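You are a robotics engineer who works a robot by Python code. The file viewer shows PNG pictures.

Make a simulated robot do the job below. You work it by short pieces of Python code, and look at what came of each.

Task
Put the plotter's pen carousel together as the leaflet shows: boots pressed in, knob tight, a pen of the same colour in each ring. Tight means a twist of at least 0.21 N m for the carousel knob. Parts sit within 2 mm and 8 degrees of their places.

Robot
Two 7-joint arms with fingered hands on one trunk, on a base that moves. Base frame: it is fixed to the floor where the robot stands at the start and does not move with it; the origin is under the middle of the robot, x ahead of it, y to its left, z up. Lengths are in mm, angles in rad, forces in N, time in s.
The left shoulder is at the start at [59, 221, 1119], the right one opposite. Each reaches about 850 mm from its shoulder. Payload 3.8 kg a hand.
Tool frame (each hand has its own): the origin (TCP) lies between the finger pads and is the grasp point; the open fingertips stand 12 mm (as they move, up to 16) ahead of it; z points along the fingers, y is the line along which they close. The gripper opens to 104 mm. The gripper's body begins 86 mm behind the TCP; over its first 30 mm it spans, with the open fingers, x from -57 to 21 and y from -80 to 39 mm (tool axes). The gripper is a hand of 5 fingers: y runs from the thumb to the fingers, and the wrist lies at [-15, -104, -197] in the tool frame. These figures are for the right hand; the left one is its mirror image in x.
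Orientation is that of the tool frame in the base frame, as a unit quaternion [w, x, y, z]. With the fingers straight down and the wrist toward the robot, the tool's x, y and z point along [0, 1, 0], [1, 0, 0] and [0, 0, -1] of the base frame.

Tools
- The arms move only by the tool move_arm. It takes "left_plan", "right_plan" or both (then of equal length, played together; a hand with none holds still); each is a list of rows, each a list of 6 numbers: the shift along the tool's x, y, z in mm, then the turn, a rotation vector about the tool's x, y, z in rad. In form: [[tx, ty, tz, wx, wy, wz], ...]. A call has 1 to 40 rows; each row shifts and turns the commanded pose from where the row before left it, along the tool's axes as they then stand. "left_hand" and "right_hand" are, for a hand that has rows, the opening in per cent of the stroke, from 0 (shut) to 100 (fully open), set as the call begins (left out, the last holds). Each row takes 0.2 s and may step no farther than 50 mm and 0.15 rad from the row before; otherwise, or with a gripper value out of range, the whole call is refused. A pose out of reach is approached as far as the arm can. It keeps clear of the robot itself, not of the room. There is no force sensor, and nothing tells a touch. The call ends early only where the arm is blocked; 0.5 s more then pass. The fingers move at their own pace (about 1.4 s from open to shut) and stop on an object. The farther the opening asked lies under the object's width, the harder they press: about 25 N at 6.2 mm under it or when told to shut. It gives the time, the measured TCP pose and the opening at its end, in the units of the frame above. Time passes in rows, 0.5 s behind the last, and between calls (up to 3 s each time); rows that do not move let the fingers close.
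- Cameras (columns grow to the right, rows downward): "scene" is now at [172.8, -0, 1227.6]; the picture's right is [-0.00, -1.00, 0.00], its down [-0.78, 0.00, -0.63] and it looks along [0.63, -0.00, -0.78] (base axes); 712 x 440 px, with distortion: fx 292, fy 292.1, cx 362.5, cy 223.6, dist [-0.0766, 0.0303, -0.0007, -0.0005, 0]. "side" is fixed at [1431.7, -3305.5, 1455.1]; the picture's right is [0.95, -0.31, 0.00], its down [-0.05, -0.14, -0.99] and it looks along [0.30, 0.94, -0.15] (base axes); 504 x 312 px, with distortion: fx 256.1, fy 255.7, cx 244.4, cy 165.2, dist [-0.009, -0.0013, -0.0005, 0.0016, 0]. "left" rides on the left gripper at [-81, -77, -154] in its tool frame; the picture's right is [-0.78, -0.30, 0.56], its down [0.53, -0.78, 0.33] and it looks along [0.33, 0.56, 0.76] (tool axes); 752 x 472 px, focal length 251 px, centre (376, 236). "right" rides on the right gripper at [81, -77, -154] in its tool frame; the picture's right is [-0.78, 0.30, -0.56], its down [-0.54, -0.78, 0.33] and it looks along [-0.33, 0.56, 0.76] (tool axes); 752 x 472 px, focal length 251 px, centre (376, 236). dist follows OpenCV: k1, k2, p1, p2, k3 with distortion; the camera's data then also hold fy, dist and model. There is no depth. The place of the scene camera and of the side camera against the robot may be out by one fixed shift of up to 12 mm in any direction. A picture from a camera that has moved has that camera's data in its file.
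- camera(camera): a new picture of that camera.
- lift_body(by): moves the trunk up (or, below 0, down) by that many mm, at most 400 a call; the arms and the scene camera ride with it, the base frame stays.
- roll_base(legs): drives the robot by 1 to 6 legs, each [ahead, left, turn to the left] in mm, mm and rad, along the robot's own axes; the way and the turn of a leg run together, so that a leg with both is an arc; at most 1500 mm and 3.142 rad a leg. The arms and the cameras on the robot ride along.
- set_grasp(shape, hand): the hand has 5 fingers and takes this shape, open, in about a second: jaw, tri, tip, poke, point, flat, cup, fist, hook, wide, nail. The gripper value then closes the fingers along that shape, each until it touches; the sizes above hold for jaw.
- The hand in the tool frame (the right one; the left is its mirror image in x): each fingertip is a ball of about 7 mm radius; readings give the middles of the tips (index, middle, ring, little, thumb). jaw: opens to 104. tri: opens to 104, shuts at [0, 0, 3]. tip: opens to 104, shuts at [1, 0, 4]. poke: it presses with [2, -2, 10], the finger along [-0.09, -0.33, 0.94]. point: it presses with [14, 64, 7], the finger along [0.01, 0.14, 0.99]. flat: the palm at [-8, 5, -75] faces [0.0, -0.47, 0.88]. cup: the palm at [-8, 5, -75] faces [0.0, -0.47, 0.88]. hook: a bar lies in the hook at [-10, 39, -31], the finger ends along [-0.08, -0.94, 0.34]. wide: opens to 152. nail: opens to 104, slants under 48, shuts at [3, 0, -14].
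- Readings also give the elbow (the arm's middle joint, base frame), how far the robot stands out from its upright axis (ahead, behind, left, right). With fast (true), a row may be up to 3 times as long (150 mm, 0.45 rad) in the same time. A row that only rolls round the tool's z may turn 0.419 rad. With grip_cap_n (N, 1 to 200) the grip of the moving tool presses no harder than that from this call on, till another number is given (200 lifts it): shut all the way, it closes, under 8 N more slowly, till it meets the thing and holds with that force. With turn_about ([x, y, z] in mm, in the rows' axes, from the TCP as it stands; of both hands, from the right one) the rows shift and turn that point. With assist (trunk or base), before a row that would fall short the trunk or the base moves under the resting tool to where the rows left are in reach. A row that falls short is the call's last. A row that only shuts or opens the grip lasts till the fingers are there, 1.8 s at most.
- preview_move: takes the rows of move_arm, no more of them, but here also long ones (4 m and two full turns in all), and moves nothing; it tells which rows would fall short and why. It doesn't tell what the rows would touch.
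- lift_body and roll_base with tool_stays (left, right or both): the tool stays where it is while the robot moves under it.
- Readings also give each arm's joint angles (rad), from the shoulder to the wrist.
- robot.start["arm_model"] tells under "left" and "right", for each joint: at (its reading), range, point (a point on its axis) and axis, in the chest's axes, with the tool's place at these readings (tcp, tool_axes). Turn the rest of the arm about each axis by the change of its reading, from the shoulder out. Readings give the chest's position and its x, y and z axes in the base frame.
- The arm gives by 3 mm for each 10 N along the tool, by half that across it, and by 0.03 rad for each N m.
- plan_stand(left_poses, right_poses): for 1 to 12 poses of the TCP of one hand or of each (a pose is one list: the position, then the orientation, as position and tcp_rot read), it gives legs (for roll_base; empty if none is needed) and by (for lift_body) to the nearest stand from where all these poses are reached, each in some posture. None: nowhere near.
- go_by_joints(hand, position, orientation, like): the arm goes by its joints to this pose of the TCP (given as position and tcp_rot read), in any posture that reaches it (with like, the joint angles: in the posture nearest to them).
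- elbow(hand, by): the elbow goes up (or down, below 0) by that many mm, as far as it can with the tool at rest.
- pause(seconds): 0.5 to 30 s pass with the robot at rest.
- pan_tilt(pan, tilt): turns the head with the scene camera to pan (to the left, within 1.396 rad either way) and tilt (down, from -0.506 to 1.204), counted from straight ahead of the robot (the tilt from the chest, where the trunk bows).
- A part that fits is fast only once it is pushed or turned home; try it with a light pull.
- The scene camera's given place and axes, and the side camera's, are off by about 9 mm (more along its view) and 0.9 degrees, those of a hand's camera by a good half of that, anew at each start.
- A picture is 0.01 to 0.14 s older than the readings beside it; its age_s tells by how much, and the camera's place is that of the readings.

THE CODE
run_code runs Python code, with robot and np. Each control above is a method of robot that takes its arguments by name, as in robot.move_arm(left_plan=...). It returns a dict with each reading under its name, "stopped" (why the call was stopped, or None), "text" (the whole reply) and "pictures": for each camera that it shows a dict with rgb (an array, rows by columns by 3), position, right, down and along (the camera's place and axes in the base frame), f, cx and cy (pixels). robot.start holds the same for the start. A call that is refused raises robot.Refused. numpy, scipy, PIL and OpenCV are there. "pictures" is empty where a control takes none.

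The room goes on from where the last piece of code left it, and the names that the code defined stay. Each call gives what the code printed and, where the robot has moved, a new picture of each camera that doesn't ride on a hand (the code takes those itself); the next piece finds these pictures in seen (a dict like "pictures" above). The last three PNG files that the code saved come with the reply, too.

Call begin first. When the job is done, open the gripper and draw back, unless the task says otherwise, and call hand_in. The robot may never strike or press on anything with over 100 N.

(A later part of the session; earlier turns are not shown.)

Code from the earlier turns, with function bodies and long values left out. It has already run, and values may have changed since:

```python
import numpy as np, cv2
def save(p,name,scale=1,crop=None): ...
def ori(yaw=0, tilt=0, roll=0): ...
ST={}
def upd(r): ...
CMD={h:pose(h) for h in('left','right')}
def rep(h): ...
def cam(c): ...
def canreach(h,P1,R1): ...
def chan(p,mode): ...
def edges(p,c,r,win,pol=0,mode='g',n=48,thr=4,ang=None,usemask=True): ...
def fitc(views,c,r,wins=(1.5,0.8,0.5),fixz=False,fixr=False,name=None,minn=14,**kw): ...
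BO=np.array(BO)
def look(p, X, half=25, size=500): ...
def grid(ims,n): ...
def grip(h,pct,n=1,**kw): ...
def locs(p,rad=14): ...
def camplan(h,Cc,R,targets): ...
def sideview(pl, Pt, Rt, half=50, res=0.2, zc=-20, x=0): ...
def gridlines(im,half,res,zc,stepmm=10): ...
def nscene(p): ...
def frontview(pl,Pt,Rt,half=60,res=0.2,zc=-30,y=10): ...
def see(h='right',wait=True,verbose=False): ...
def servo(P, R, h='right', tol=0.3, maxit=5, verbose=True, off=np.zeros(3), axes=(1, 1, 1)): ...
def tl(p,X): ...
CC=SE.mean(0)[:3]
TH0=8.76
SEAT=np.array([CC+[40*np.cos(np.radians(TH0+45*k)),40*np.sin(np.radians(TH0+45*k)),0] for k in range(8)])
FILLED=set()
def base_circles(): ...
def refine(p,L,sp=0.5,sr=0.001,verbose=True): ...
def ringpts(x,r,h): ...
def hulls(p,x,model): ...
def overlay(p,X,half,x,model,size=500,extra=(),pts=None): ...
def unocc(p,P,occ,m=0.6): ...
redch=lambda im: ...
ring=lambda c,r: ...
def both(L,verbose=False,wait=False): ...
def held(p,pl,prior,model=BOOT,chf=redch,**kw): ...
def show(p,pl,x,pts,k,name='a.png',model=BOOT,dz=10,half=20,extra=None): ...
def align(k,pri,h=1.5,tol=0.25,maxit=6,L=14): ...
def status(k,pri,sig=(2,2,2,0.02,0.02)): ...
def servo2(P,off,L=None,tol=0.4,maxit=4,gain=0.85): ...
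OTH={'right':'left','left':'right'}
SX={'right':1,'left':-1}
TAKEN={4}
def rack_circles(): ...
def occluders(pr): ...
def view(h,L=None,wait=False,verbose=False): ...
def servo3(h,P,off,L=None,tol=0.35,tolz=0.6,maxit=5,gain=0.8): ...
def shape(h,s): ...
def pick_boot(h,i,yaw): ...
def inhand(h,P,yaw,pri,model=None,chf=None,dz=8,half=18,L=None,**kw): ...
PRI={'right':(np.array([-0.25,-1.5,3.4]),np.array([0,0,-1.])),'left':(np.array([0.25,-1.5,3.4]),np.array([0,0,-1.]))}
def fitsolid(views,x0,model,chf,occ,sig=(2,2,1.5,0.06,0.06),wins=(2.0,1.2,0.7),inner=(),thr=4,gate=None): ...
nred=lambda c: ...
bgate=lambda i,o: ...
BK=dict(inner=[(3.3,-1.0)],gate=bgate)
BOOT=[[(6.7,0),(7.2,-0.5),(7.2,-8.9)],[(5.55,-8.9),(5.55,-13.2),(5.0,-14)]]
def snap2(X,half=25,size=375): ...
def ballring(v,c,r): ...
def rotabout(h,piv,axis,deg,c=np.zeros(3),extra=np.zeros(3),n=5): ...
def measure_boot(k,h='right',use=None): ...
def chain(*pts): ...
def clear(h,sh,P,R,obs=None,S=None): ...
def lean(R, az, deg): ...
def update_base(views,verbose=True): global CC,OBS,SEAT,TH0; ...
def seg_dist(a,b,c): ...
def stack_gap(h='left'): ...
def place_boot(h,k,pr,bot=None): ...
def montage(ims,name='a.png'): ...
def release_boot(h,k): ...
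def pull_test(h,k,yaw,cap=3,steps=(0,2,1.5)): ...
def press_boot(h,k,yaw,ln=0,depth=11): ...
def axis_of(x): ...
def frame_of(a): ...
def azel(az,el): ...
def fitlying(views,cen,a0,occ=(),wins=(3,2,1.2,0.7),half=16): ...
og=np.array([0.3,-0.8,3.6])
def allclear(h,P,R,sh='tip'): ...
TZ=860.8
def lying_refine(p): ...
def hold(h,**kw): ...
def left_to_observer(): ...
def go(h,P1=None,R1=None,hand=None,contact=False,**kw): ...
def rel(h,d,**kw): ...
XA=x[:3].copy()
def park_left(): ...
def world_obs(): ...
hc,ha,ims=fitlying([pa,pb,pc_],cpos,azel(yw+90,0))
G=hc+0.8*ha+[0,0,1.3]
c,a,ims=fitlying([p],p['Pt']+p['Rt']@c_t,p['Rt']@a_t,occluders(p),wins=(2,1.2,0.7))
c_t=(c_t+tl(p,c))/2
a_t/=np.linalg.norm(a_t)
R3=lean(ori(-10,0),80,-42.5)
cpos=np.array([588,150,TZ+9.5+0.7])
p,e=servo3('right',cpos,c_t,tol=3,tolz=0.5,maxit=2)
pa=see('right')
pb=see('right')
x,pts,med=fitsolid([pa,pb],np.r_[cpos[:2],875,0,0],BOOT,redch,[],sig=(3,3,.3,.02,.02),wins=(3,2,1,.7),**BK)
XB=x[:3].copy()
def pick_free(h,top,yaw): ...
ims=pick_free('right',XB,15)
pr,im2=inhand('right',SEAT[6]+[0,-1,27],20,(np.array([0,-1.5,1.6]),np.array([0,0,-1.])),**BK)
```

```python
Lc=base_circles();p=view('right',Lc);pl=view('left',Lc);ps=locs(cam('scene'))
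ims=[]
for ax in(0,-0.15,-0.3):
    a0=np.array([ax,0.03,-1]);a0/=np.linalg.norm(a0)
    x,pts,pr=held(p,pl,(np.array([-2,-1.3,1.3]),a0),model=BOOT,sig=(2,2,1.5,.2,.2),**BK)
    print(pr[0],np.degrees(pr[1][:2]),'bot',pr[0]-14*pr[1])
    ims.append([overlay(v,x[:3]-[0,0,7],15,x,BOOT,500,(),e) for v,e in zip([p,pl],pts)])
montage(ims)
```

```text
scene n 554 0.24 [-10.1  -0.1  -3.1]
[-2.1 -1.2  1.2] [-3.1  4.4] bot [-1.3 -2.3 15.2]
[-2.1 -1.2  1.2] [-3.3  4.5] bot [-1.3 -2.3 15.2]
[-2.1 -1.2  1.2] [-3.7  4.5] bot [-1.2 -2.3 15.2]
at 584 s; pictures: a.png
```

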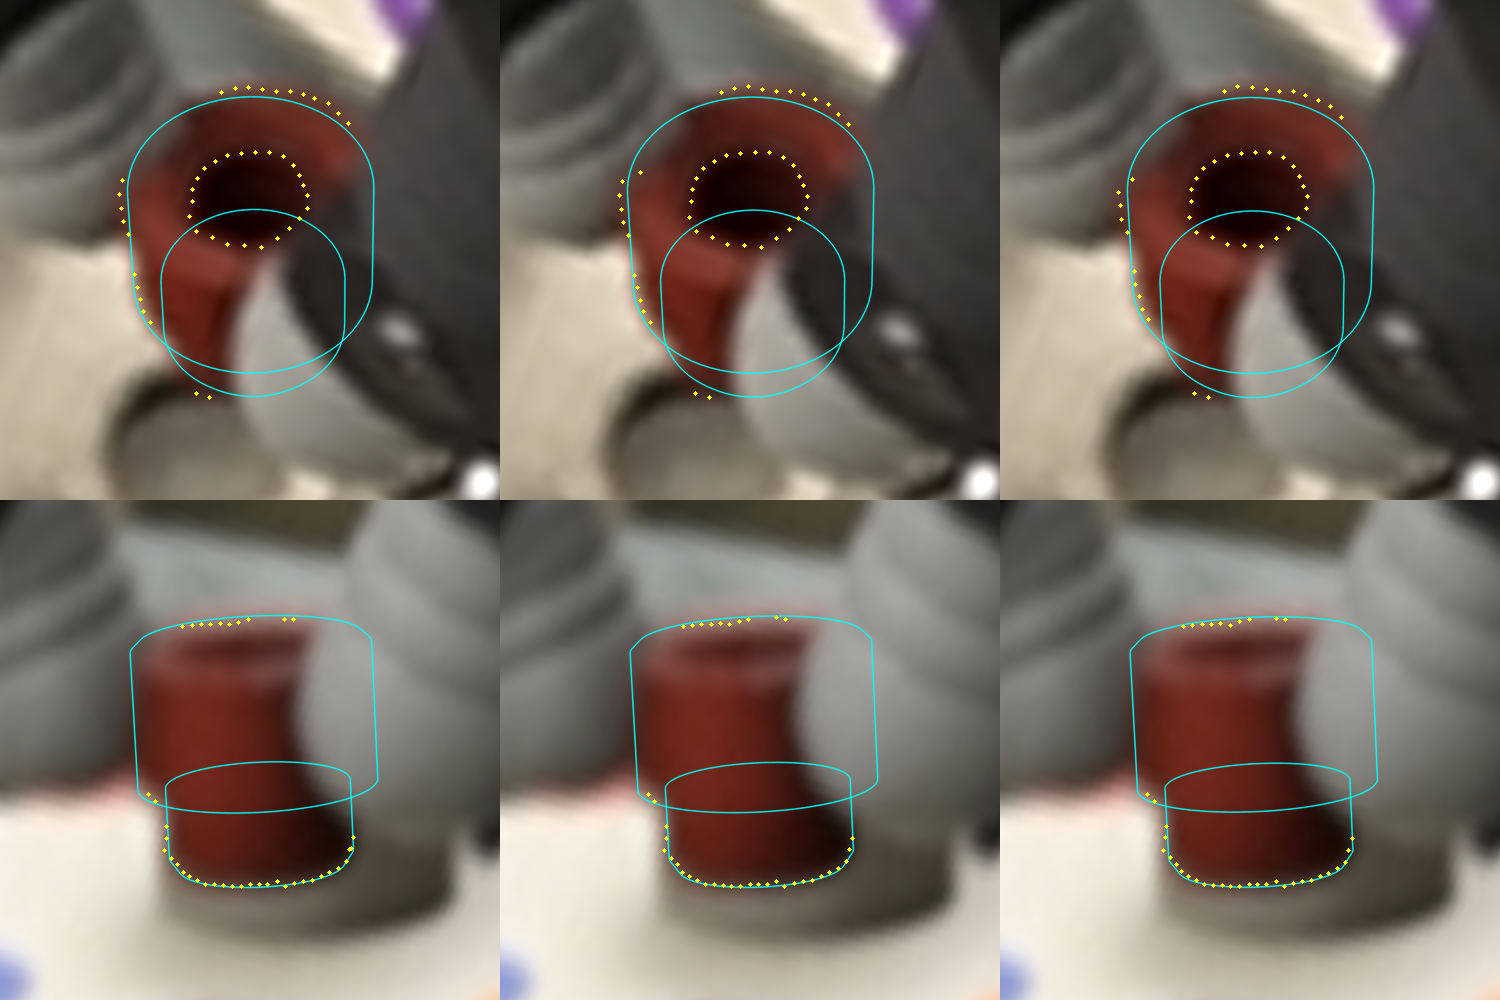

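```python
ims,b,d=place_boot('right',6,pr,[-1.2,-2.1,15.2]);montage(ims)
```

```text
base [533.46, -4.59, 9.89] med 0.15
  servo it 2 e [-0.12, 0.2, 0.43]
  bot-seat [ 0.1 -0.2  1.5] defl [ 0.  0. -0.] open 4.3
  bot-seat [-0.5  0.3 -1.3] defl [-0.6  0.4  0.7] open 1.7
  bot-seat [-1.   1.1 -3. ] defl [-1.3  1.4  0.8] open 2.7
at 588 s; pictures: scene, side, a.png
```

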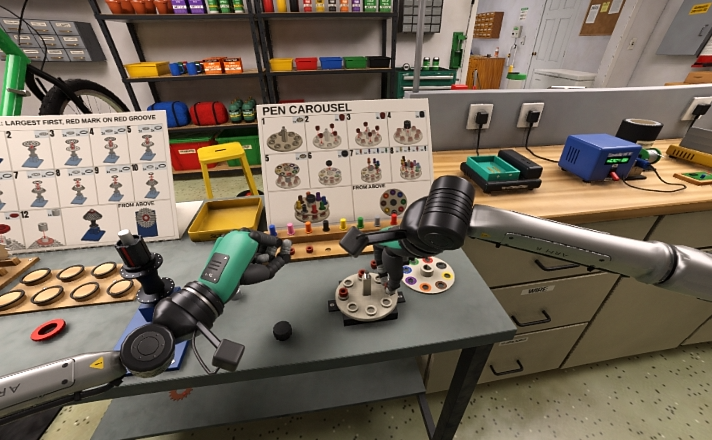

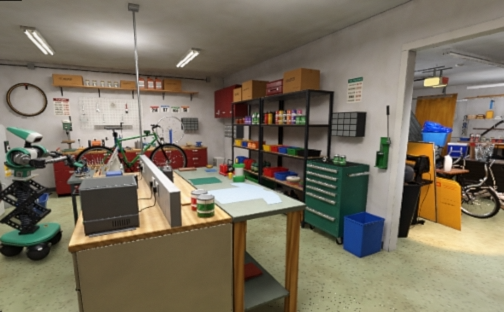

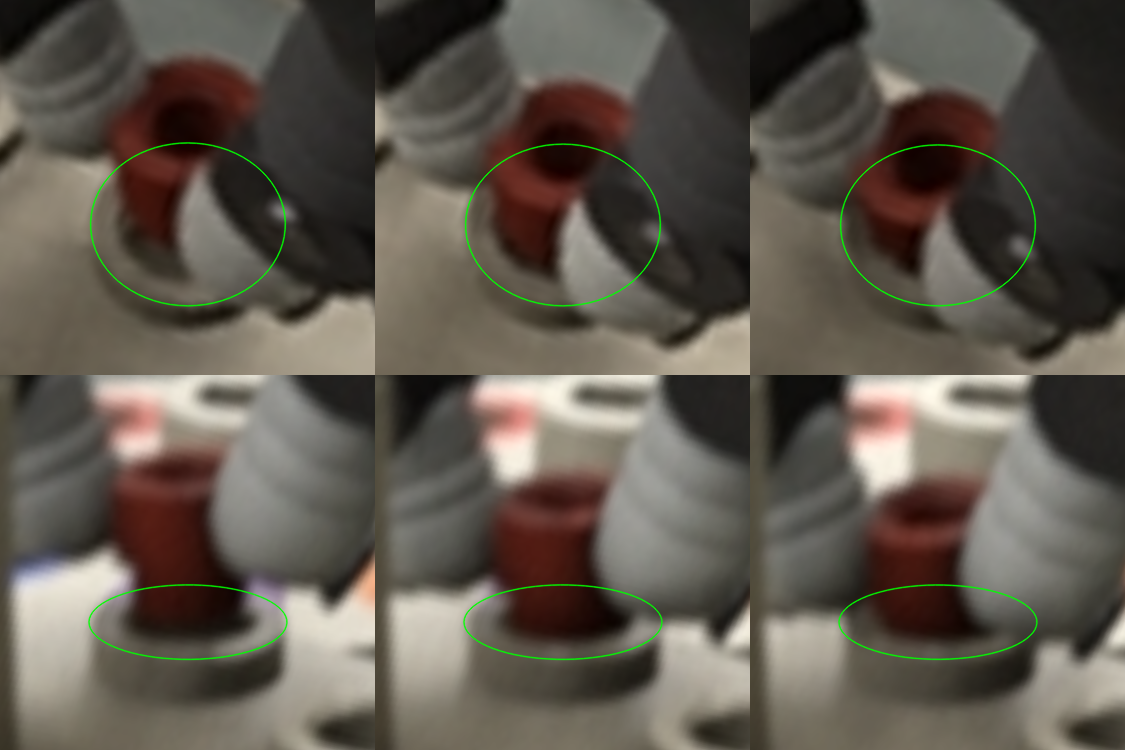

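```python
Lc=base_circles();p=view('right',Lc);pl=view('left',Lc)
a0=np.array([0.25,0.03,-1]);a0/=np.linalg.norm(a0)
x,pts,pr2=held(p,pl,(np.array([-1,-1.3,0.5]),a0),model=[BOOT[0]],sig=(2,2,1.5,.2,.2),**BK)
print(pr2[0],np.degrees(pr2[1][:2]),'top-seat',x[:3]-SEAT[6],'bot-seat',x[:3]-14*axis_of(x)-SEAT[6],ST['right_fingertips'])
save(grid([overlay(v,SEAT[6]+[0,0,6],15,x,BOOT,700,[ring(SEAT[6],9.57),ring(SEAT[6],6.2)],e) for v,e in zip([p,pl],pts)],2),'a.png')
```

```text
[-2.1 -0.8  1.7] [13.7 -1.5] top-seat [ 0.5  0.7 10.5] bot-seat [ 2.  -2.3 -3.1] [[2.4, 8.9, 4.6], [-7.9, -1.8, -56.9], [-24.3, -4.2, -63.5], [-36.8, -6.1, -68.6], [1.4, -13.7, 3.2]]
at 588 s; pictures: a.png
```

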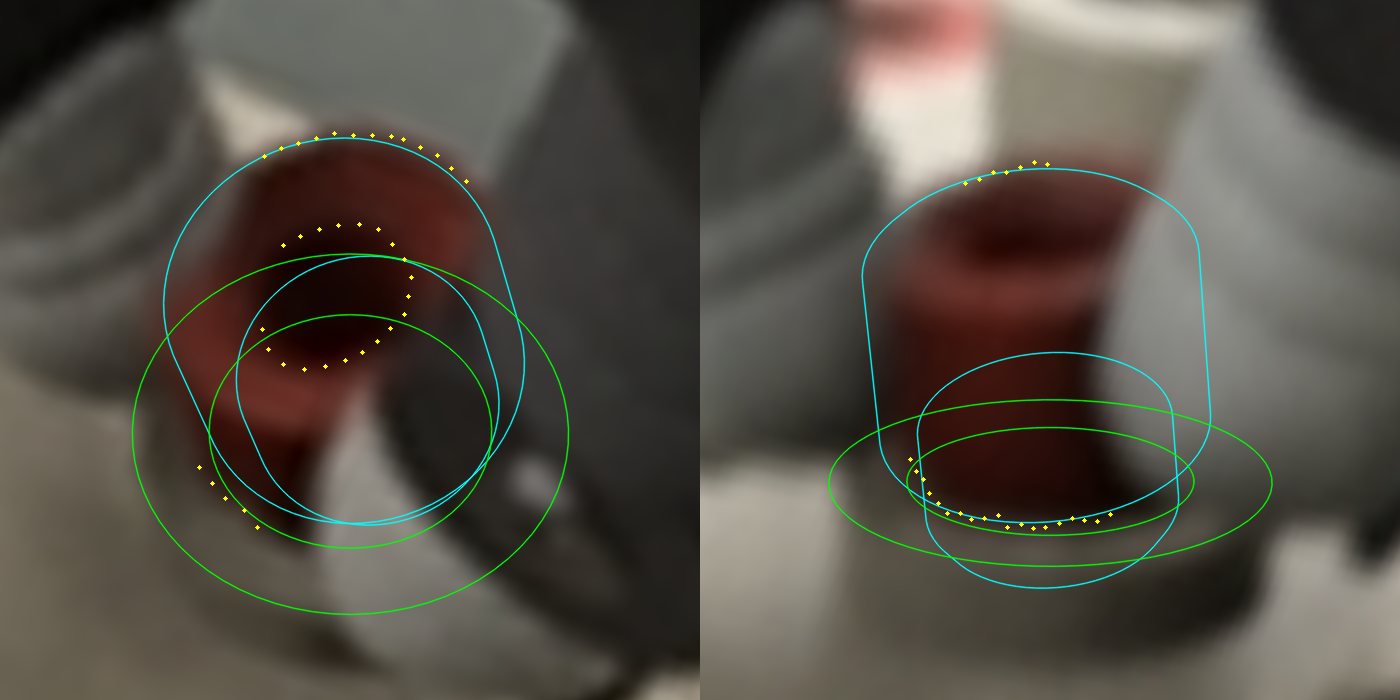

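```python
grip('right',24);upd(robot.pause(seconds=0.5))
p=view('right',Lc);pl=view('left',Lc)
save(grid([overlay(v,SEAT[6]+[0,0,6],18,None,BOOT,600,[ring(SEAT[6],9.57)]) for v in [p,pl]],2),'a.png')
```

```text
at 590 s; pictures: scene, side, a.png
```

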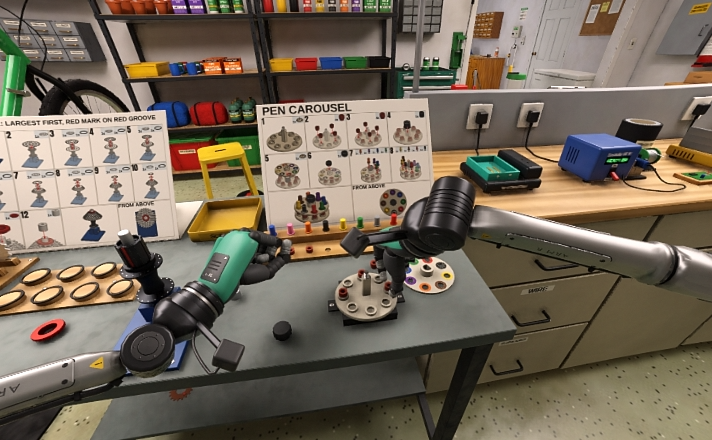

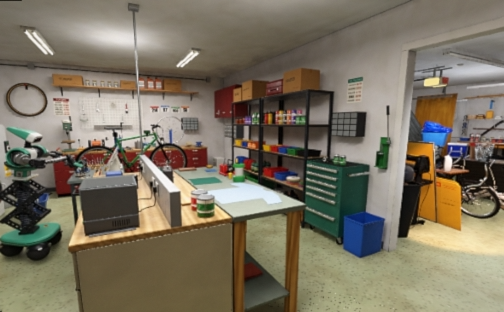

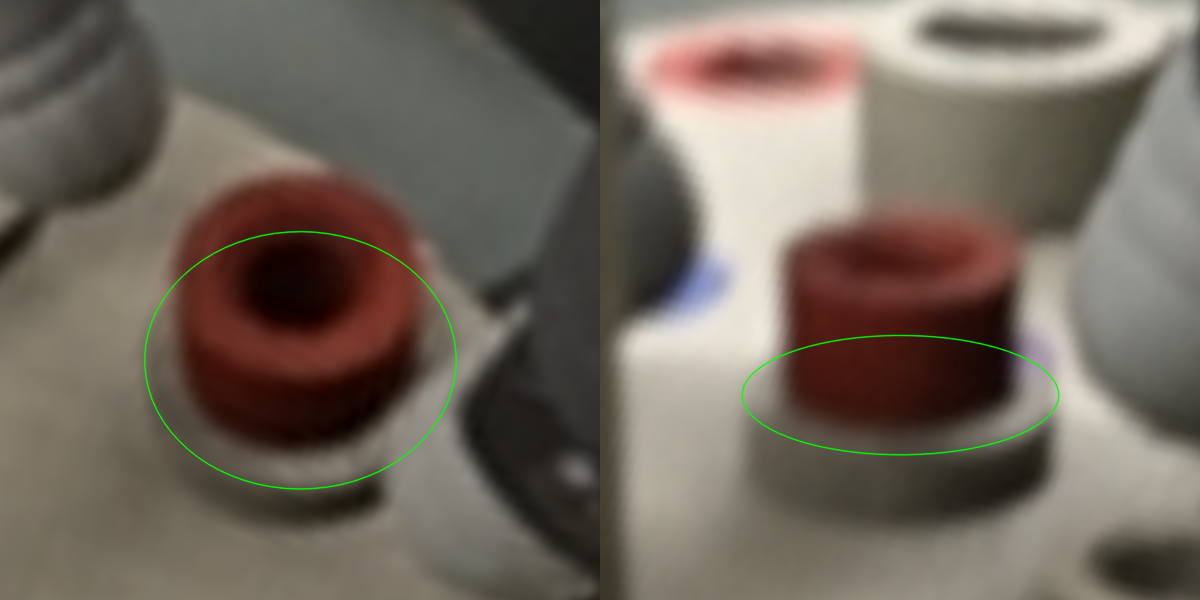

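```python
def press_boot(h,k,yaw,ln=0,want=9.0):
    if CMD[h][0][2]<945: rel(h,[0,0,960-CMD[h][0][2]],quiet=True)
    hold(h,grip_cap_n=200);shape(h,'poke');upd(robot.pause(seconds=1.5))
    R=lean(ori(yaw,0),TH0+45*k,ln);Lc=base_circles();po0=np.array([2.7*SX[h],-0.5,3.0])
    assert clear(h,'poke',SEAT[k]+[0,0,13]-R@po0,R)>6
    assert canreach(h,SEAT[k]+[0,0,5]-R@po0,R)
    go(h,SEAT[k]+[0,0,72]-R@po0,R,quiet=True)
    go(h,SEAT[k]+[0,0,26]-R@po0,R,step=16,quiet=True)
    po=np.array(ST[h+'_fingertips'][0]);print('  poke tip',po);assert np.linalg.norm(po-po0)<3.5
    po=0.7*po+0.3*po0+[0,-0.5,0]
    p,e=servo3(h,SEAT[k]+[0,0,20.5],po,Lc,tol=0.45,tolz=1)
    assert np.linalg.norm(np.array(ST[h+'_fingertips'][0])-po)<2.5 and np.abs(e[:2]).max()<1
    c0=p['Pt']-CMD[h][0];z=20.5-e[2];dz=14.5-z;tot=0
    for i in range(6):
        rel(h,[0,0,dz],n=3,quiet=True);tot+=dz
        p=view(h,Lc);b=p['Pt']+p['Rt']@ST[h+'_fingertips'][0]-SEAT[k];d=p['Pt']-CMD[h][0]-c0
        print('  ball-seat',b,'defl',d)
        if np.linalg.norm(b[:2])>3.2 or b[2]<12.5: print('  !! off');break
        if d[2]>want-0.7: break
        dz=-min(3.5,want-d[2]+0.3)
    upd(robot.pause(seconds=0.5))
    pl=view(OTH[h],Lc);ims=[look(v,SEAT[k]+[0,0,10],18,375) for v in(p,pl)]
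    rel(h,[0,0,-tot+3],n=6,quiet=True);rel(h,[0,0,50],quiet=True)
    return ims
def pull_test(h,k,yaw,cap=3,steps=(0,3)):
    if CMD[h][0][2]<945: rel(h,[0,0,960-CMD[h][0][2]],quiet=True)
    hold(h,grip_cap_n=200);shape(h,'tip');R=ori(yaw,0);Lc=base_circles();off=np.array([0.4*SX[h],-1.2 if h=='right' else -0.2,0])
    assert clear(h,'tip',SEAT[k]+[0,0,12],R)>2
    go(h,SEAT[k]+[0,0,72],R,hand=25,quiet=True)
    go(h,SEAT[k]+[0,0,26],R,step=16,quiet=True)
    p,e=servo3(h,SEAT[k]+[0,0,25],off,Lc,tol=0.6,tolz=1.5)
    rel(h,e+[0,0,-11],n=3,quiet=True)
    p,e=servo3(h,SEAT[k]+[0,0,12],off,Lc,tol=0.4,tolz=0.6,maxit=4)
    grip(h,0,grip_cap_n=cap);upd(robot.pause(seconds=0.5));ims=[]
    c0=None
    for dz in steps:
        if dz: rel(h,[0,0,dz],n=5,quiet=True)
        p=view(h);pl=view(OTH[h])
        if c0 is None: c0=p['Pt']-CMD[h][0]
        print('  pull Pt-seat',p['Pt']-SEAT[k],'defl',p['Pt']-CMD[h][0]-c0,'open',ST[h+'_opening'])
        ims.append(overlay(pl,SEAT[k]+[0,0,2],22,np.r_[SEAT[k]+[0,0,9.2],0,0],[BOOT[0]],375,[ring(SEAT[j],9.57) for j in range(8)]+[ring(np.r_[CC[:2],882.2],54)]))
    rel(h,[0,0,-sum(steps)+0.3],n=4,quiet=True);grip(h,24)
    rel(h,[0,0,18],n=4,quiet=True);rel(h,[0,0,42],quiet=True)
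    return ims
FILLED.add(6)
rel('right',[0,0,18],n=4,quiet=True);rel('right',[0,0,42],quiet=True)
update_base([view('right'),view('left')])
i1=measure_boot(6)
i2=press_boot('right',6,20,0)
update_base([view('right'),view('left')]);i3=measure_boot(6)
save(grid(i1+i2+i3,4),'a.png')
```

```text
base [533.51, -4.64, 9.9] med 0.13
boot 6 top-seat [-0.01, -0.01, 9.39] tilt [ 1.6 -1.5]
  poke tip [2.4 1.5 3.5]
  servo it 2 e [-0.2, -0.2, -0.5]
  ball-seat [-1.  -0.8 14.6] defl [-0.6 -0.3  0.8]
  ball-seat [-0.5  0.2 15.2] defl [0.5 0.2 3.9]
  ball-seat [-0.3 -0.2 16.4] defl [1.1 0.3 7.1]
  ball-seat [-2.2 -0.  15.3] defl [0.3 0.1 8.9]
  base [533.37, -4.61, 9.91] med 0.12
boot 6 top-seat [0.11, -0.13, 9.39] tilt [1.4 0.1]
at 605 s; pictures: scene, side, a.png
```

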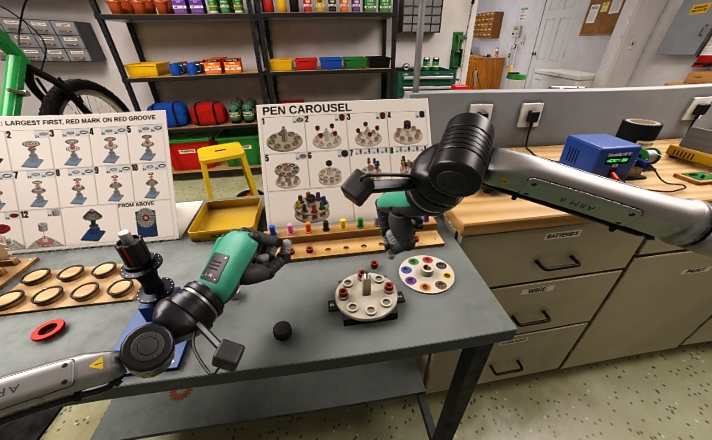

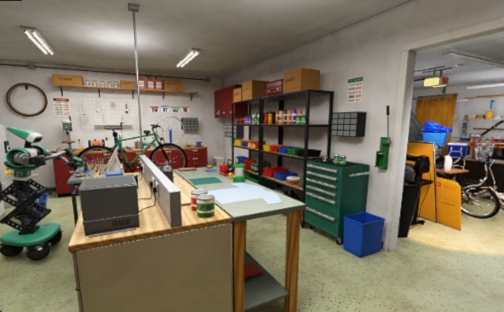

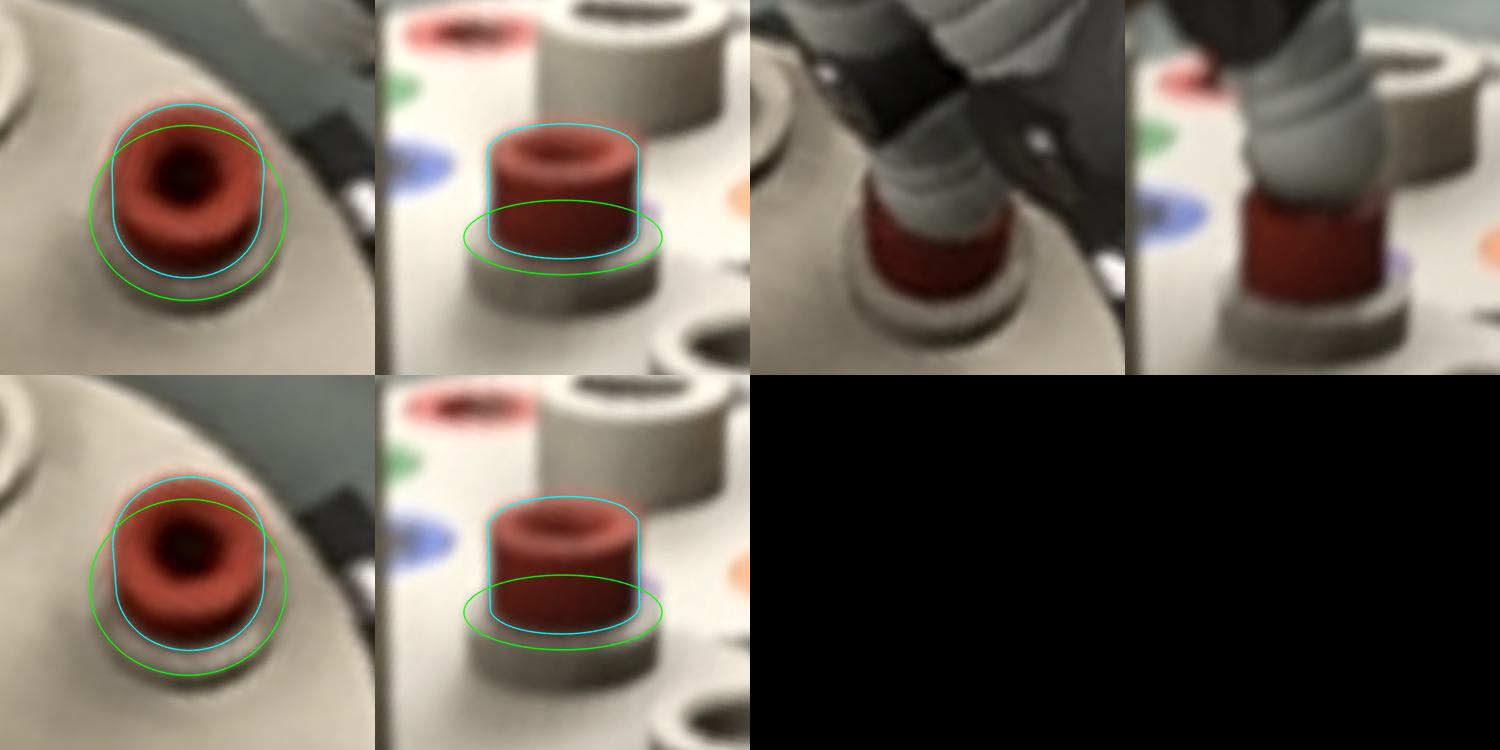

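```python
i1=pull_test('right',6,20)
update_base([view('right'),view('left')])
i2=pull_test('right',0,45)
update_base([view('right'),view('left')])
save(grid(i1+i2,4),'a.png')
```

```text
servo it 2 e [-0.35, -0.51, -0.23]
  servo it 1 e [-0.34, 0.32, -0.38]
  pull Pt-seat [ 1.7 -0.3 11.7] defl [0. 0. 0.] open 12.1
  pull Pt-seat [ 1.8 -0.3 13.9] defl [ 0.1  0.1 -0.9] open 7.2
  base [533.3, -4.47, 9.22] med 0.13
  servo it 2 e [0.56, -0.03, -0.07]
  servo it 4 e [-0.05, 0.31, -0.3]
  pull Pt-seat [ 1.   0.6 12.4] defl [0. 0. 0.] open 10.4
  pull Pt-seat [ 0.9  0.3 15.4] defl [-0.1 -0.3  0. ] open 9.8
  base [533.54, -4.2, 8.72] med 0.11
at 635 s; pictures: scene, side, a.png
```

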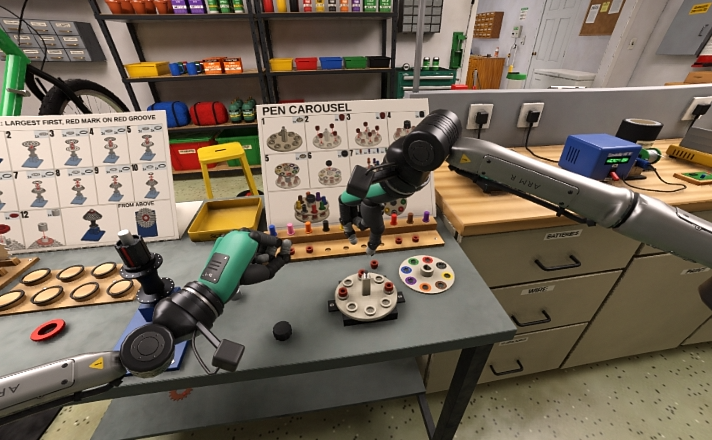

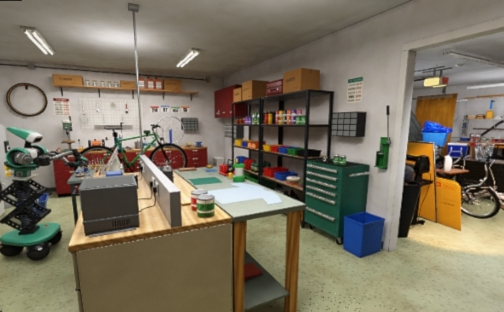

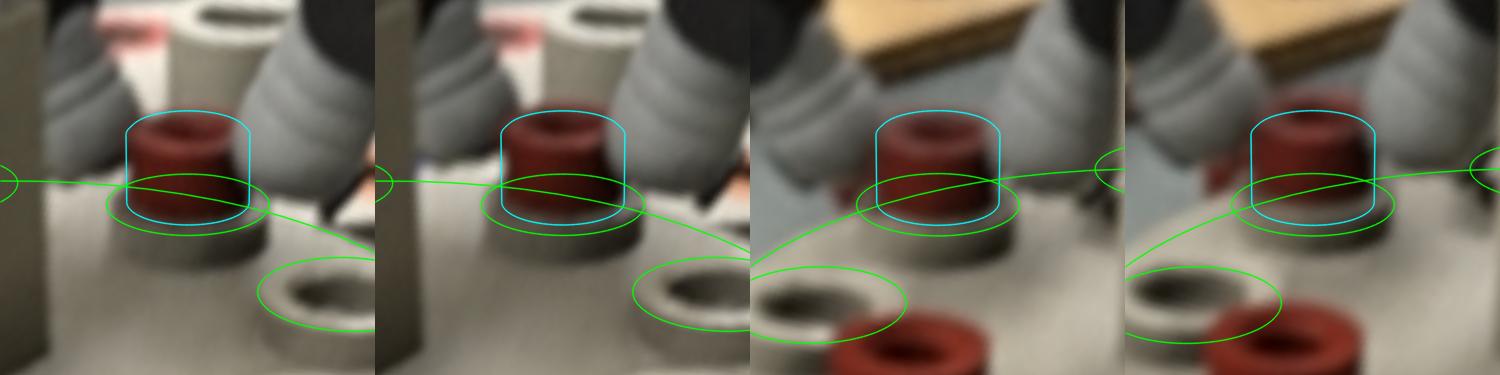

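```python
EXTRA=[]
print([(y,allclear('right',XA+[0,0,1.6],ori(y,0))) for y in(-30,0,20,35,45)])
import types
def pick_free(h,top,yaw,cap=4):
    R=ori(yaw,0);off=np.array([0.7*SX[h],-1.2 if h=='right' else -0.2,0]);b=np.array(top,float)
    if CMD[h][0][2]<950: rel(h,[0,0,965-CMD[h][0][2]],quiet=True)
    hold(h,grip_cap_n=200);shape(h,'tip');assert canreach(h,b,R)
    go(h,b+[0,0,95],R,hand=27,quiet=True)
    go(h,b+[0,0,22],R,step=22,quiet=True)
    Lr=[dict(c=b-[0,0,0.8],r=3.3,pol=1,mode='r',n=48)]
    p,e=servo3(h,b+[0,0,20],off,Lr,tol=0.6,tolz=1.5)
    c=fitc([p],b-[0,0,0.8],3.3,pol=1,mode='r',fixz=True);print('  seen',c[:2]-b[:2]);assert np.abs(c[:2]-b[:2]).max()<0.8,c
    rel(h,[0,0,-16]+e,n=4,quiet=True)
    p,e=servo3(h,b+[0,0,2.2],off,Lr,tol=0.4,tolz=0.6)
    grip(h,0,grip_cap_n=cap);upd(robot.pause(seconds=0.5))
    ft=ST[h+'_fingertips'];print('  closed',ST[h+'_opening'],ft[0],ft[4]);p1=view(h)
    rel(h,[0,0,20],n=4,quiet=True);rel(h,[0,0,70],quiet=True);p2=view(h)
    return [look(p,b,20),look(p1,b,20),look(p2,p2['Pt']-[0,0,4],20)]
ims=pick_free('right',XA,35)
pr,im2=inhand('right',SEAT[5]+[0,-1,29],0,(np.array([0,-1.5,2.0]),np.array([0,0,-1.])),**BK);rep('right')
save(grid(ims+im2,3),'a.png')
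print(canreach('right',SEAT[4]+[0,0,12],ori(-40,0)),clear('right','tip',SEAT[4]+[0,0,12],ori(-40,0)))
```

```text
[(-30, (np.float64(4.8), np.float64(18.3))), (0, (np.float64(3.5), np.float64(18.3))), (20, (np.float64(7.7), np.float64(18.3))), (35, (np.float64(13.1), np.float64(18.3))), (45, (np.float64(17.4), np.float64(18.3)))]
  servo it 1 e [0.31, 0.1, 1.04]
  seen [-0.  0.]
  servo it 5 e [0.13, 0.01, -0.04]
  closed 6.2 [2.1, 12.2, 3.7] [0.3, -13.1, 2.8]
  inhand top [1.21, 0.59, 1.76] axis deg [0.3, 5.5]
right t 648.9 P [508.1 -37.5 918.3] err [-1.8 -0.1  1.8] rot err [-0.08, -0.08, -0.32] open 4.8 stop None
True 12.3
at 649 s; pictures: scene, side, a.png
```

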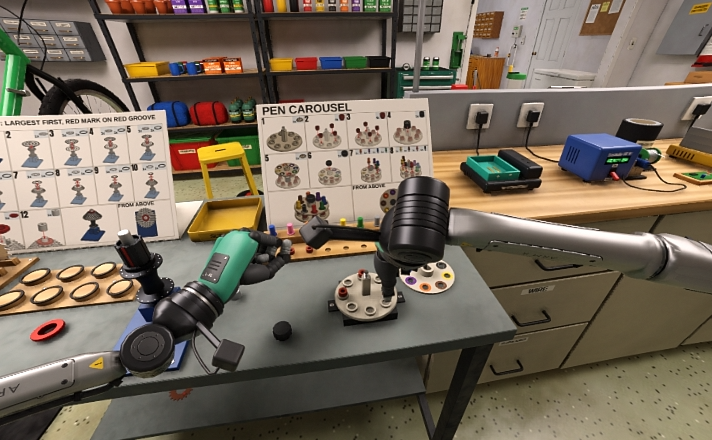

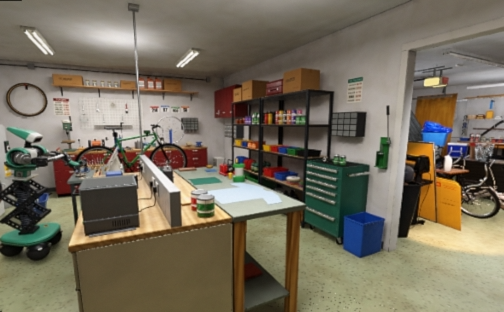

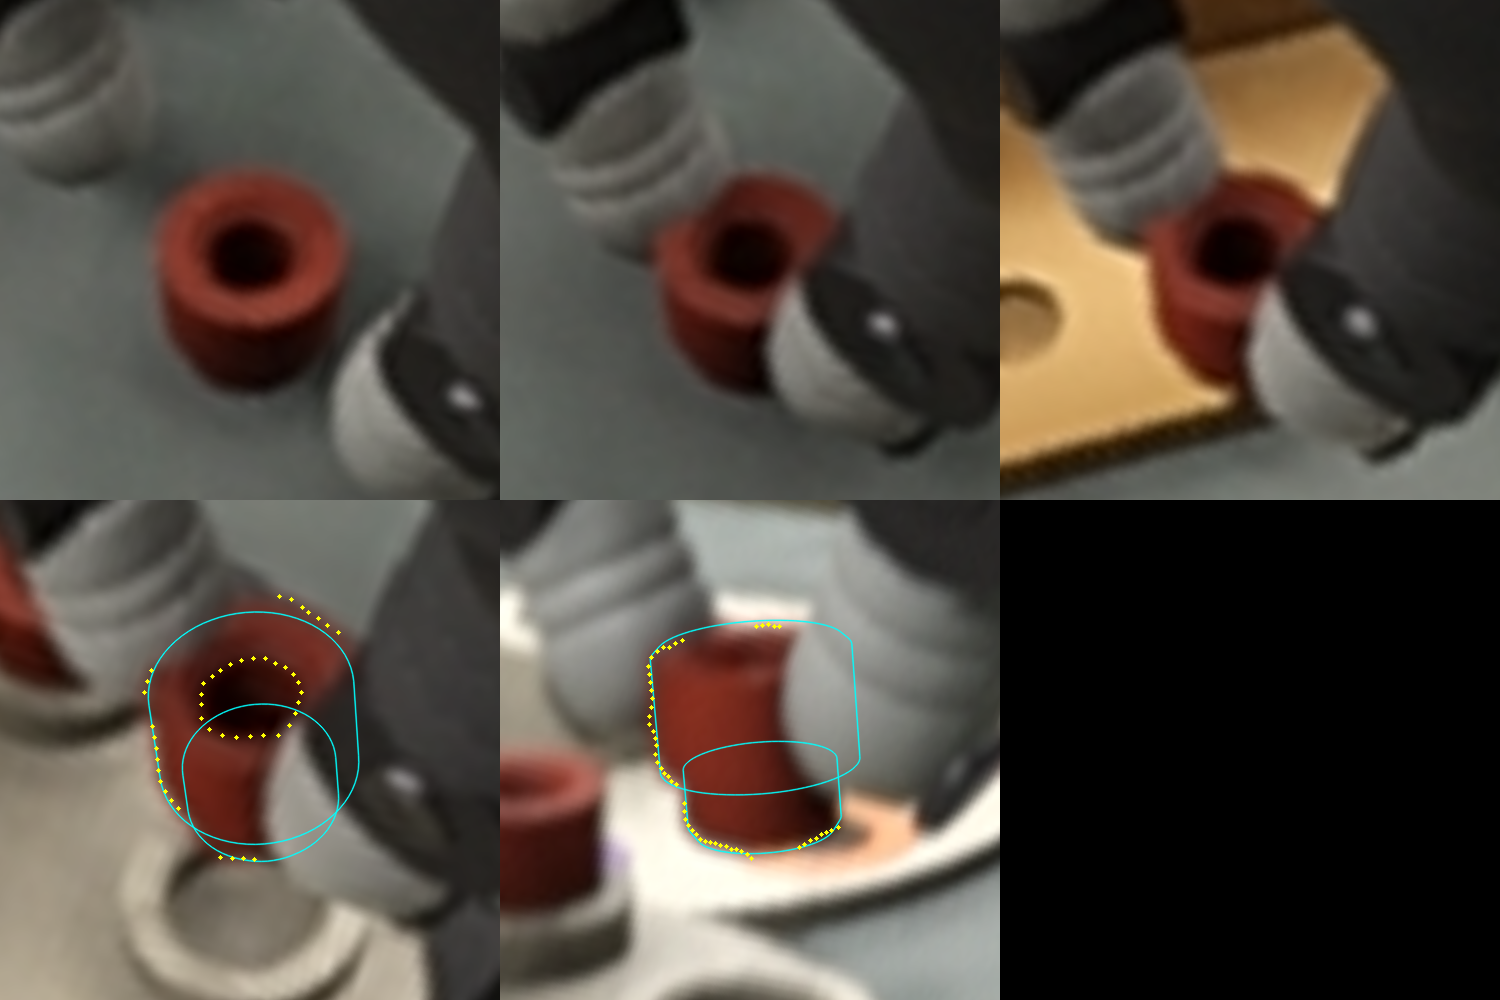

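```python
rel('right',[0,0,40],quiet=True)
go('right',SEAT[4]+[0,0,69],ori(-40,0))
go('right',SEAT[4]+[0,0,26],step=15);print(ST['right_joint angles'])
ims,b,d=place_boot('right',4,pr,[1.15,-0.55,15.7]);montage(ims)
```

```text
right t 652.3 P [493.1  -9.8 957.1] err [-0.9  0.5  0.6] rot err [-0.21, -0.35, 0.16] open 4.6 stop None
right t 653.3 P [492.7  -9.7 913.3] err [-1.3  0.6 -0.2] rot err [-0.06, -0.41, 0.05] open 4.6 stop None
[1.899, 0.279, -1.768, 1.787, -1.983, 1.768, -0.967]
  base [533.15, -3.86, 8.77] med 0.18
  servo it 7 e [0.1, 0.16, -0.31]
  bot-seat [-0.1 -0.1  2.3] defl [-0.  0. -0.] open 3.3
  bot-seat [-0.1 -0.5 -1.5] defl [-0.1 -0.4  0.5] open 4.6
  bot-seat [ 0.3 -0.2 -3.1] defl [ 0.2 -0.4  0.7] open 4.6
at 660 s; pictures: scene, side, a.png
```

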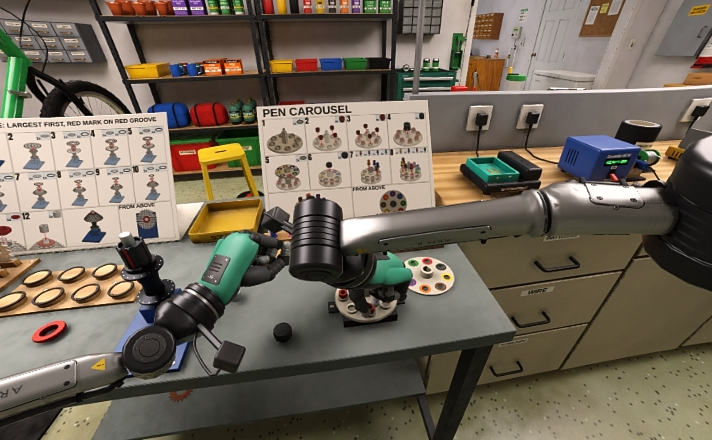

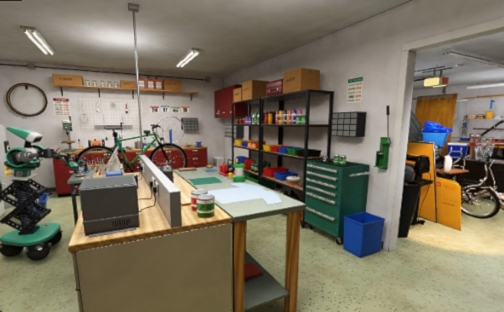

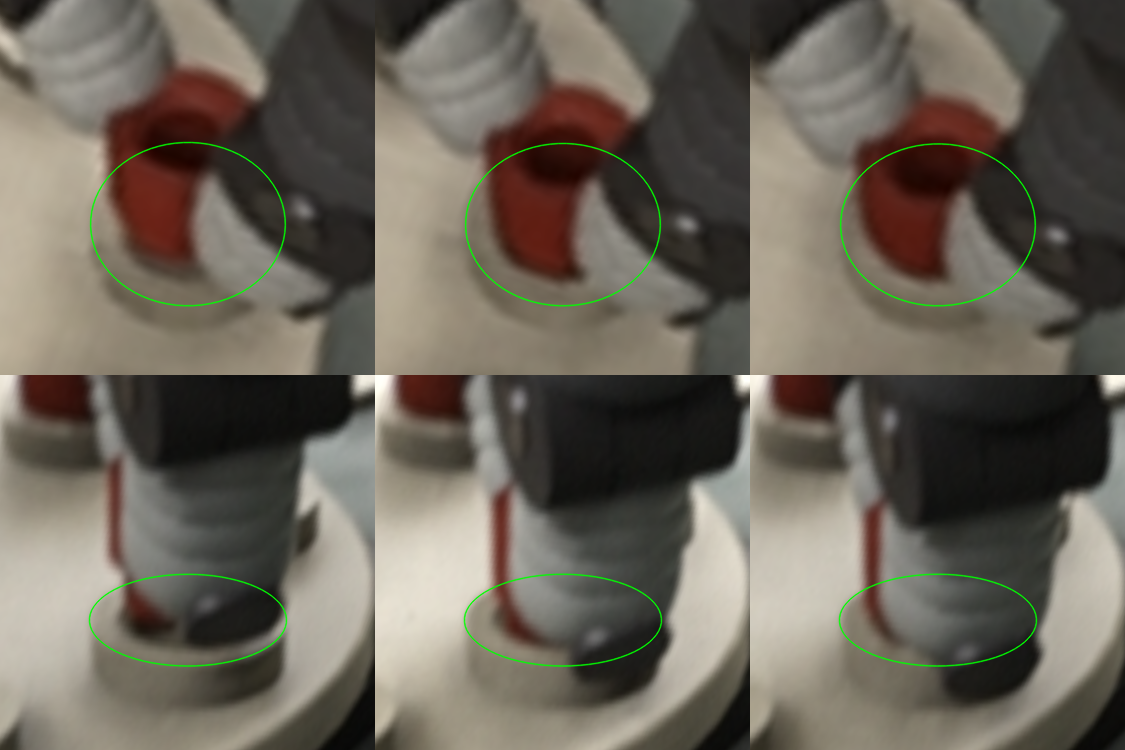

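```python
i1=release_boot('right',4)
i2=press_boot('right',4,-20,0)
update_base([view('right'),view('left')])
i3=pull_test('right',4,-35)
update_base([view('right'),view('left')]);i4=measure_boot(4)
save(grid(i1+i2+i3+i4,4),'a.png')
```

```text
boot 4 top-seat [0.17, -0.2, 9.4] tilt [-0.6  1. ]
  poke tip [3.1 0.  3. ]
  servo it 4 e [0.18, 0.24, -0.29]
  ball-seat [-0.1  0.9 16.7] defl [ 0.7 -0.   1.2]
  ball-seat [-0.4 -0.5 16.1] defl [0.8 0.3 4.5]
  ball-seat [ 0.2 -0.4 16.5] defl [0.9 0.2 7.9]
  ball-seat [ 1.4  0.2 15.6] defl [ 1.9 -0.3  8.7]
  base [533.06, -4.39, 8.52] med 0.17
  servo it 2 e [0.09, 0.37, -0.45]
  servo it 2 e [0.09, -0.07, 0.11]
  pull Pt-seat [ 1.5 -1.3 10.6] defl [0. 0. 0.] open 11.1
  pull Pt-seat [ 1.4 -1.4 13.9] defl [-0.1 -0.1  0.3] open 11.1
  base [533.19, -4.35, 8.78] med 0.15
boot 4 top-seat [-0.15, 0.1, 9.53] tilt [-1.   2.1]
at 694 s; pictures: scene, side, a.png
```

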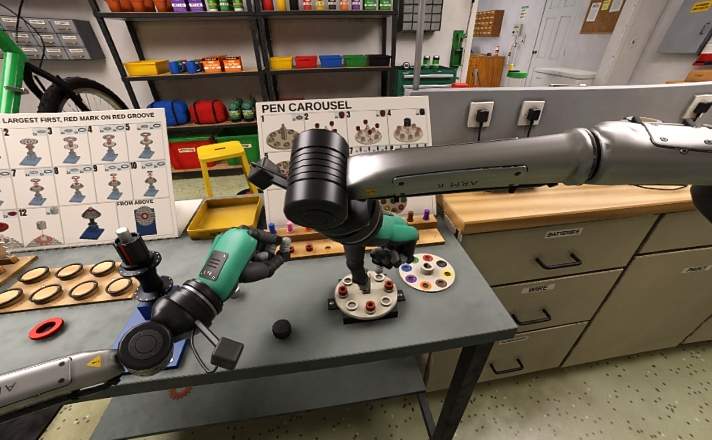

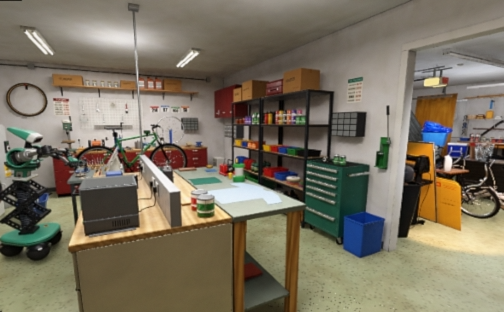

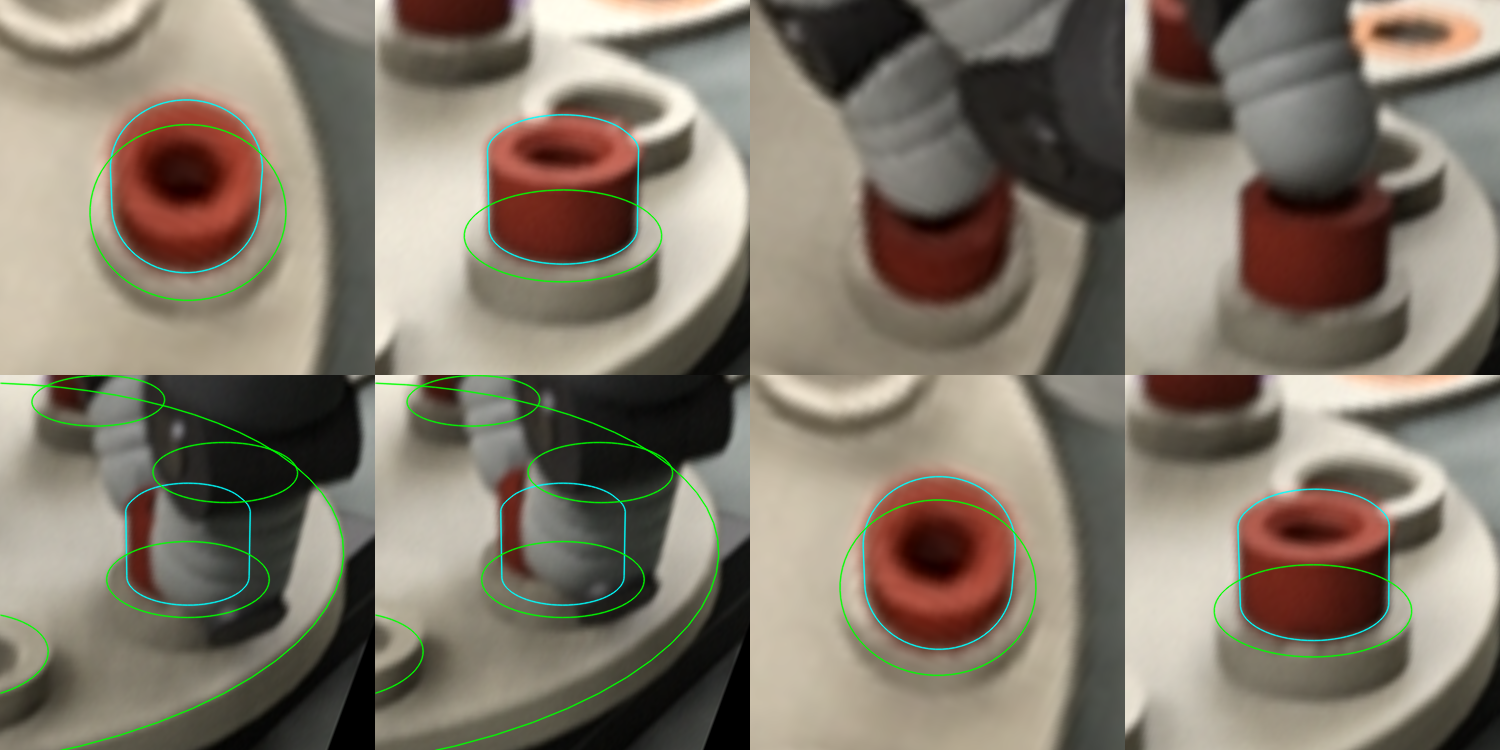

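```python
OBS=[(CC[0],CC[1],8.0,924),(CC[0],CC[1],4,934.5)]
TIPS=np.array([(0,17.5,4,7),(0,21,6.5,4.5),(0,21,-3,7.3),(0,-19,3,8),(0,-24,6.5,4.5),(0,-23,-7,9)])
def nb(k): return [(*SEAT[j,:2],7.2,896.7) for j in range(8) if j!=k]
for h,ks in(('right',(5,7,1,3)),('left',(3,1))):
    for k in ks:
        print(h,k,[(y,float(clear(h,'tip',SEAT[k]+[0,0,13],ori(y,0))),float(clear(h,'tip',SEAT[k]+[0,0,13],ori(y,0),nb(k),TIPS))) for y in range(-70,61,10)])
```

```text
right 5 [(-70, 15.5, -3.2), (-60, 20.5, -5.1), (-50, 25.0, -3.9), (-40, 29.3, -1.1), (-30, 28.4, 0.3), (-20, 24.4, -1.7), (-10, 20.1, -1.9), (0, 15.3, -0.3), (10, 10.2, 2.0), (20, 5.1, 4.6), (30, 0.3, 7.5), (40, -3.7, 10.5), (50, -5.7, 13.5), (60, -4.2, 12.8)]
right 7 [(-70, 3.8, 3.0), (-60, -1.2, 6.2), (-50, -5.5, 9.5), (-40, -7.9, 12.8), (-30, -7.6, 12.0), (-20, -4.6, 8.7), (-10, -0.0, 5.4), (0, 5.1, 2.3), (10, 10.3, -0.5), (20, 15.5, -3.2), (30, 20.5, -5.1), (40, 25.0, -3.9), (50, 29.3, -1.1), (60, 28.4, 0.3)]
right 1 [(-70, -3.8, -0.9), (-60, -1.6, -2.1), (-50, 0.8, -1.3), (-40, 2.4, 0.8), (-30, 3.1, -1.7), (-20, 5.8, -4.5), (-10, 9.7, -4.9), (0, 13.7, -2.4), (10, 9.1, 0.1), (20, 3.8, 3.0), (30, -1.2, 6.2), (40, -5.5, 9.5), (50, -7.9, 12.8), (60, -7.6, 12.0)]
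right 3 [(-70, 5.1, 4.6), (-60, 0.3, 7.5), (-50, -3.7, 10.5), (-40, -5.7, 13.5), (-30, -4.2, 12.8), (-20, -5.6, 9.7), (-10, -4.3, 6.7), (0, -3.6, 3.9), (10, -4.0, 1.5), (20, -3.8, -0.9), (30, -1.6, -2.1), (40, 0.8, -1.3), (50, 2.4, 0.8), (60, 3.1, -1.7)]
left 3 [(-70, -2.7, 4.6), (-60, -5.1, 7.5), (-50, -5.0, 10.5), (-40, -4.8, 13.5), (-30, -5.5, 12.8), (-20, -2.8, 9.7), (-10, 1.4, 6.7), (0, 6.3, 3.9), (10, 11.4, 1.5), (20, 16.6, -0.9), (30, 21.2, -2.1), (40, 25.4, -1.3), (50, 29.4, 0.8), (60, 28.3, -1.7)]
left 1 [(-70, 16.6, -0.9), (-60, 21.2, -2.1), (-50, 25.4, -1.3), (-40, 29.4, 0.8), (-30, 28.3, -1.7), (-20, 23.9, -4.5), (-10, 19.3, -4.9), (0, 14.3, -2.4), (10, 9.1, 0.1), (20, 3.8, 3.0), (30, -1.2, 6.2), (40, -5.5, 9.5), (50, -7.9, 12.8), (60, -7.6, 12.0)]
at 694 s; pictures: none, as the robot has not moved
```

```python
def pick_boot(h,i,yaw):
    R=ori(yaw,0);b=np.r_[BO[i,:2],0];off=np.array([0.4*SX[h],-0.9 if h=='right' else -0.1,0])
    if CMD[h][0][2]<955: rel(h,[0,0,965-CMD[h][0][2]],quiet=True)
    hold(h,grip_cap_n=200);shape(h,'tip')
    assert canreach(h,b+[0,0,882],R)
    go(h,b+[0,0,965],R,hand=27,quiet=True)
    go(h,b+[0,0,900],R,step=22,quiet=True)
    p,e=servo3(h,b+[0,0,898],off,rack_circles(),tol=0.6,tolz=1.5)
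    c=fitc([p],BO[i,:3],3.2,pol=1,mode='r',fixz=True);print('  boot seen at',(c[:2]-b[:2]).round(2).tolist(),round(c[3],2))
    assert np.abs(c[:2]-b[:2]).max()<1
    rel(h,[0,0,-14]+e,n=4,quiet=True)
    p,e=servo3(h,b+[0,0,882.3],off,rack_circles(),tol=0.4,tolz=0.45)
    grip(h,0,grip_cap_n=5);upd(robot.pause(seconds=0.5))
    ft=ST[h+'_fingertips'];print('  closed',ST[h+'_opening'],ft[0],ft[4])
    p1=view(h);TAKEN.add(i)
    rel(h,[0,0,20],n=5,quiet=True);rel(h,[0,0,62],quiet=True)
    p2=view(h)
    return [look(p,[*b[:2],878],20),look(p1,[*b[:2],878],20),look(p2,p2['Pt']-[0,0,4],20)]
def release_boot(h,k):
    rel(h,[0,0,0.6],n=1,quiet=True);grip(h,22);upd(robot.pause(seconds=0.5));FILLED.add(k)
    rel(h,[0,0,18],n=4,quiet=True);rel(h,[0,0,42],quiet=True)
    return measure_boot(k,h)
PRI['right']=(np.array([0.5,-1.0,2.6]),np.array([0,0,-1.]))
ims=pick_boot('right',6,-30)
pr,im2=inhand('right',SEAT[5]+[-1,-1,27],19,PRI['right'],**BK);rep('right')
save(grid(ims+im2,3),'a.png')
```

```text
servo it 1 e [0.34, -0.08, 0.3]
  boot seen at [-0.13, -0.07] 3.62
  servo it 5 e [1.3, 0.51, 0.52]
  closed 9.5 [1.2, 12.9, 4.4] [0.0, -13.3, 3.3]
  inhand top [0.87, 0.4, 2.25] axis deg [-4.2, 4.4]
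right t 711.4 P [506.9 -39.2 916.1] err [-1.7 -1.6  1.6] rot err [-0.23, -0.12, -0.04] open 9.1 stop None
at 711 s; pictures: scene, side, a.png
```

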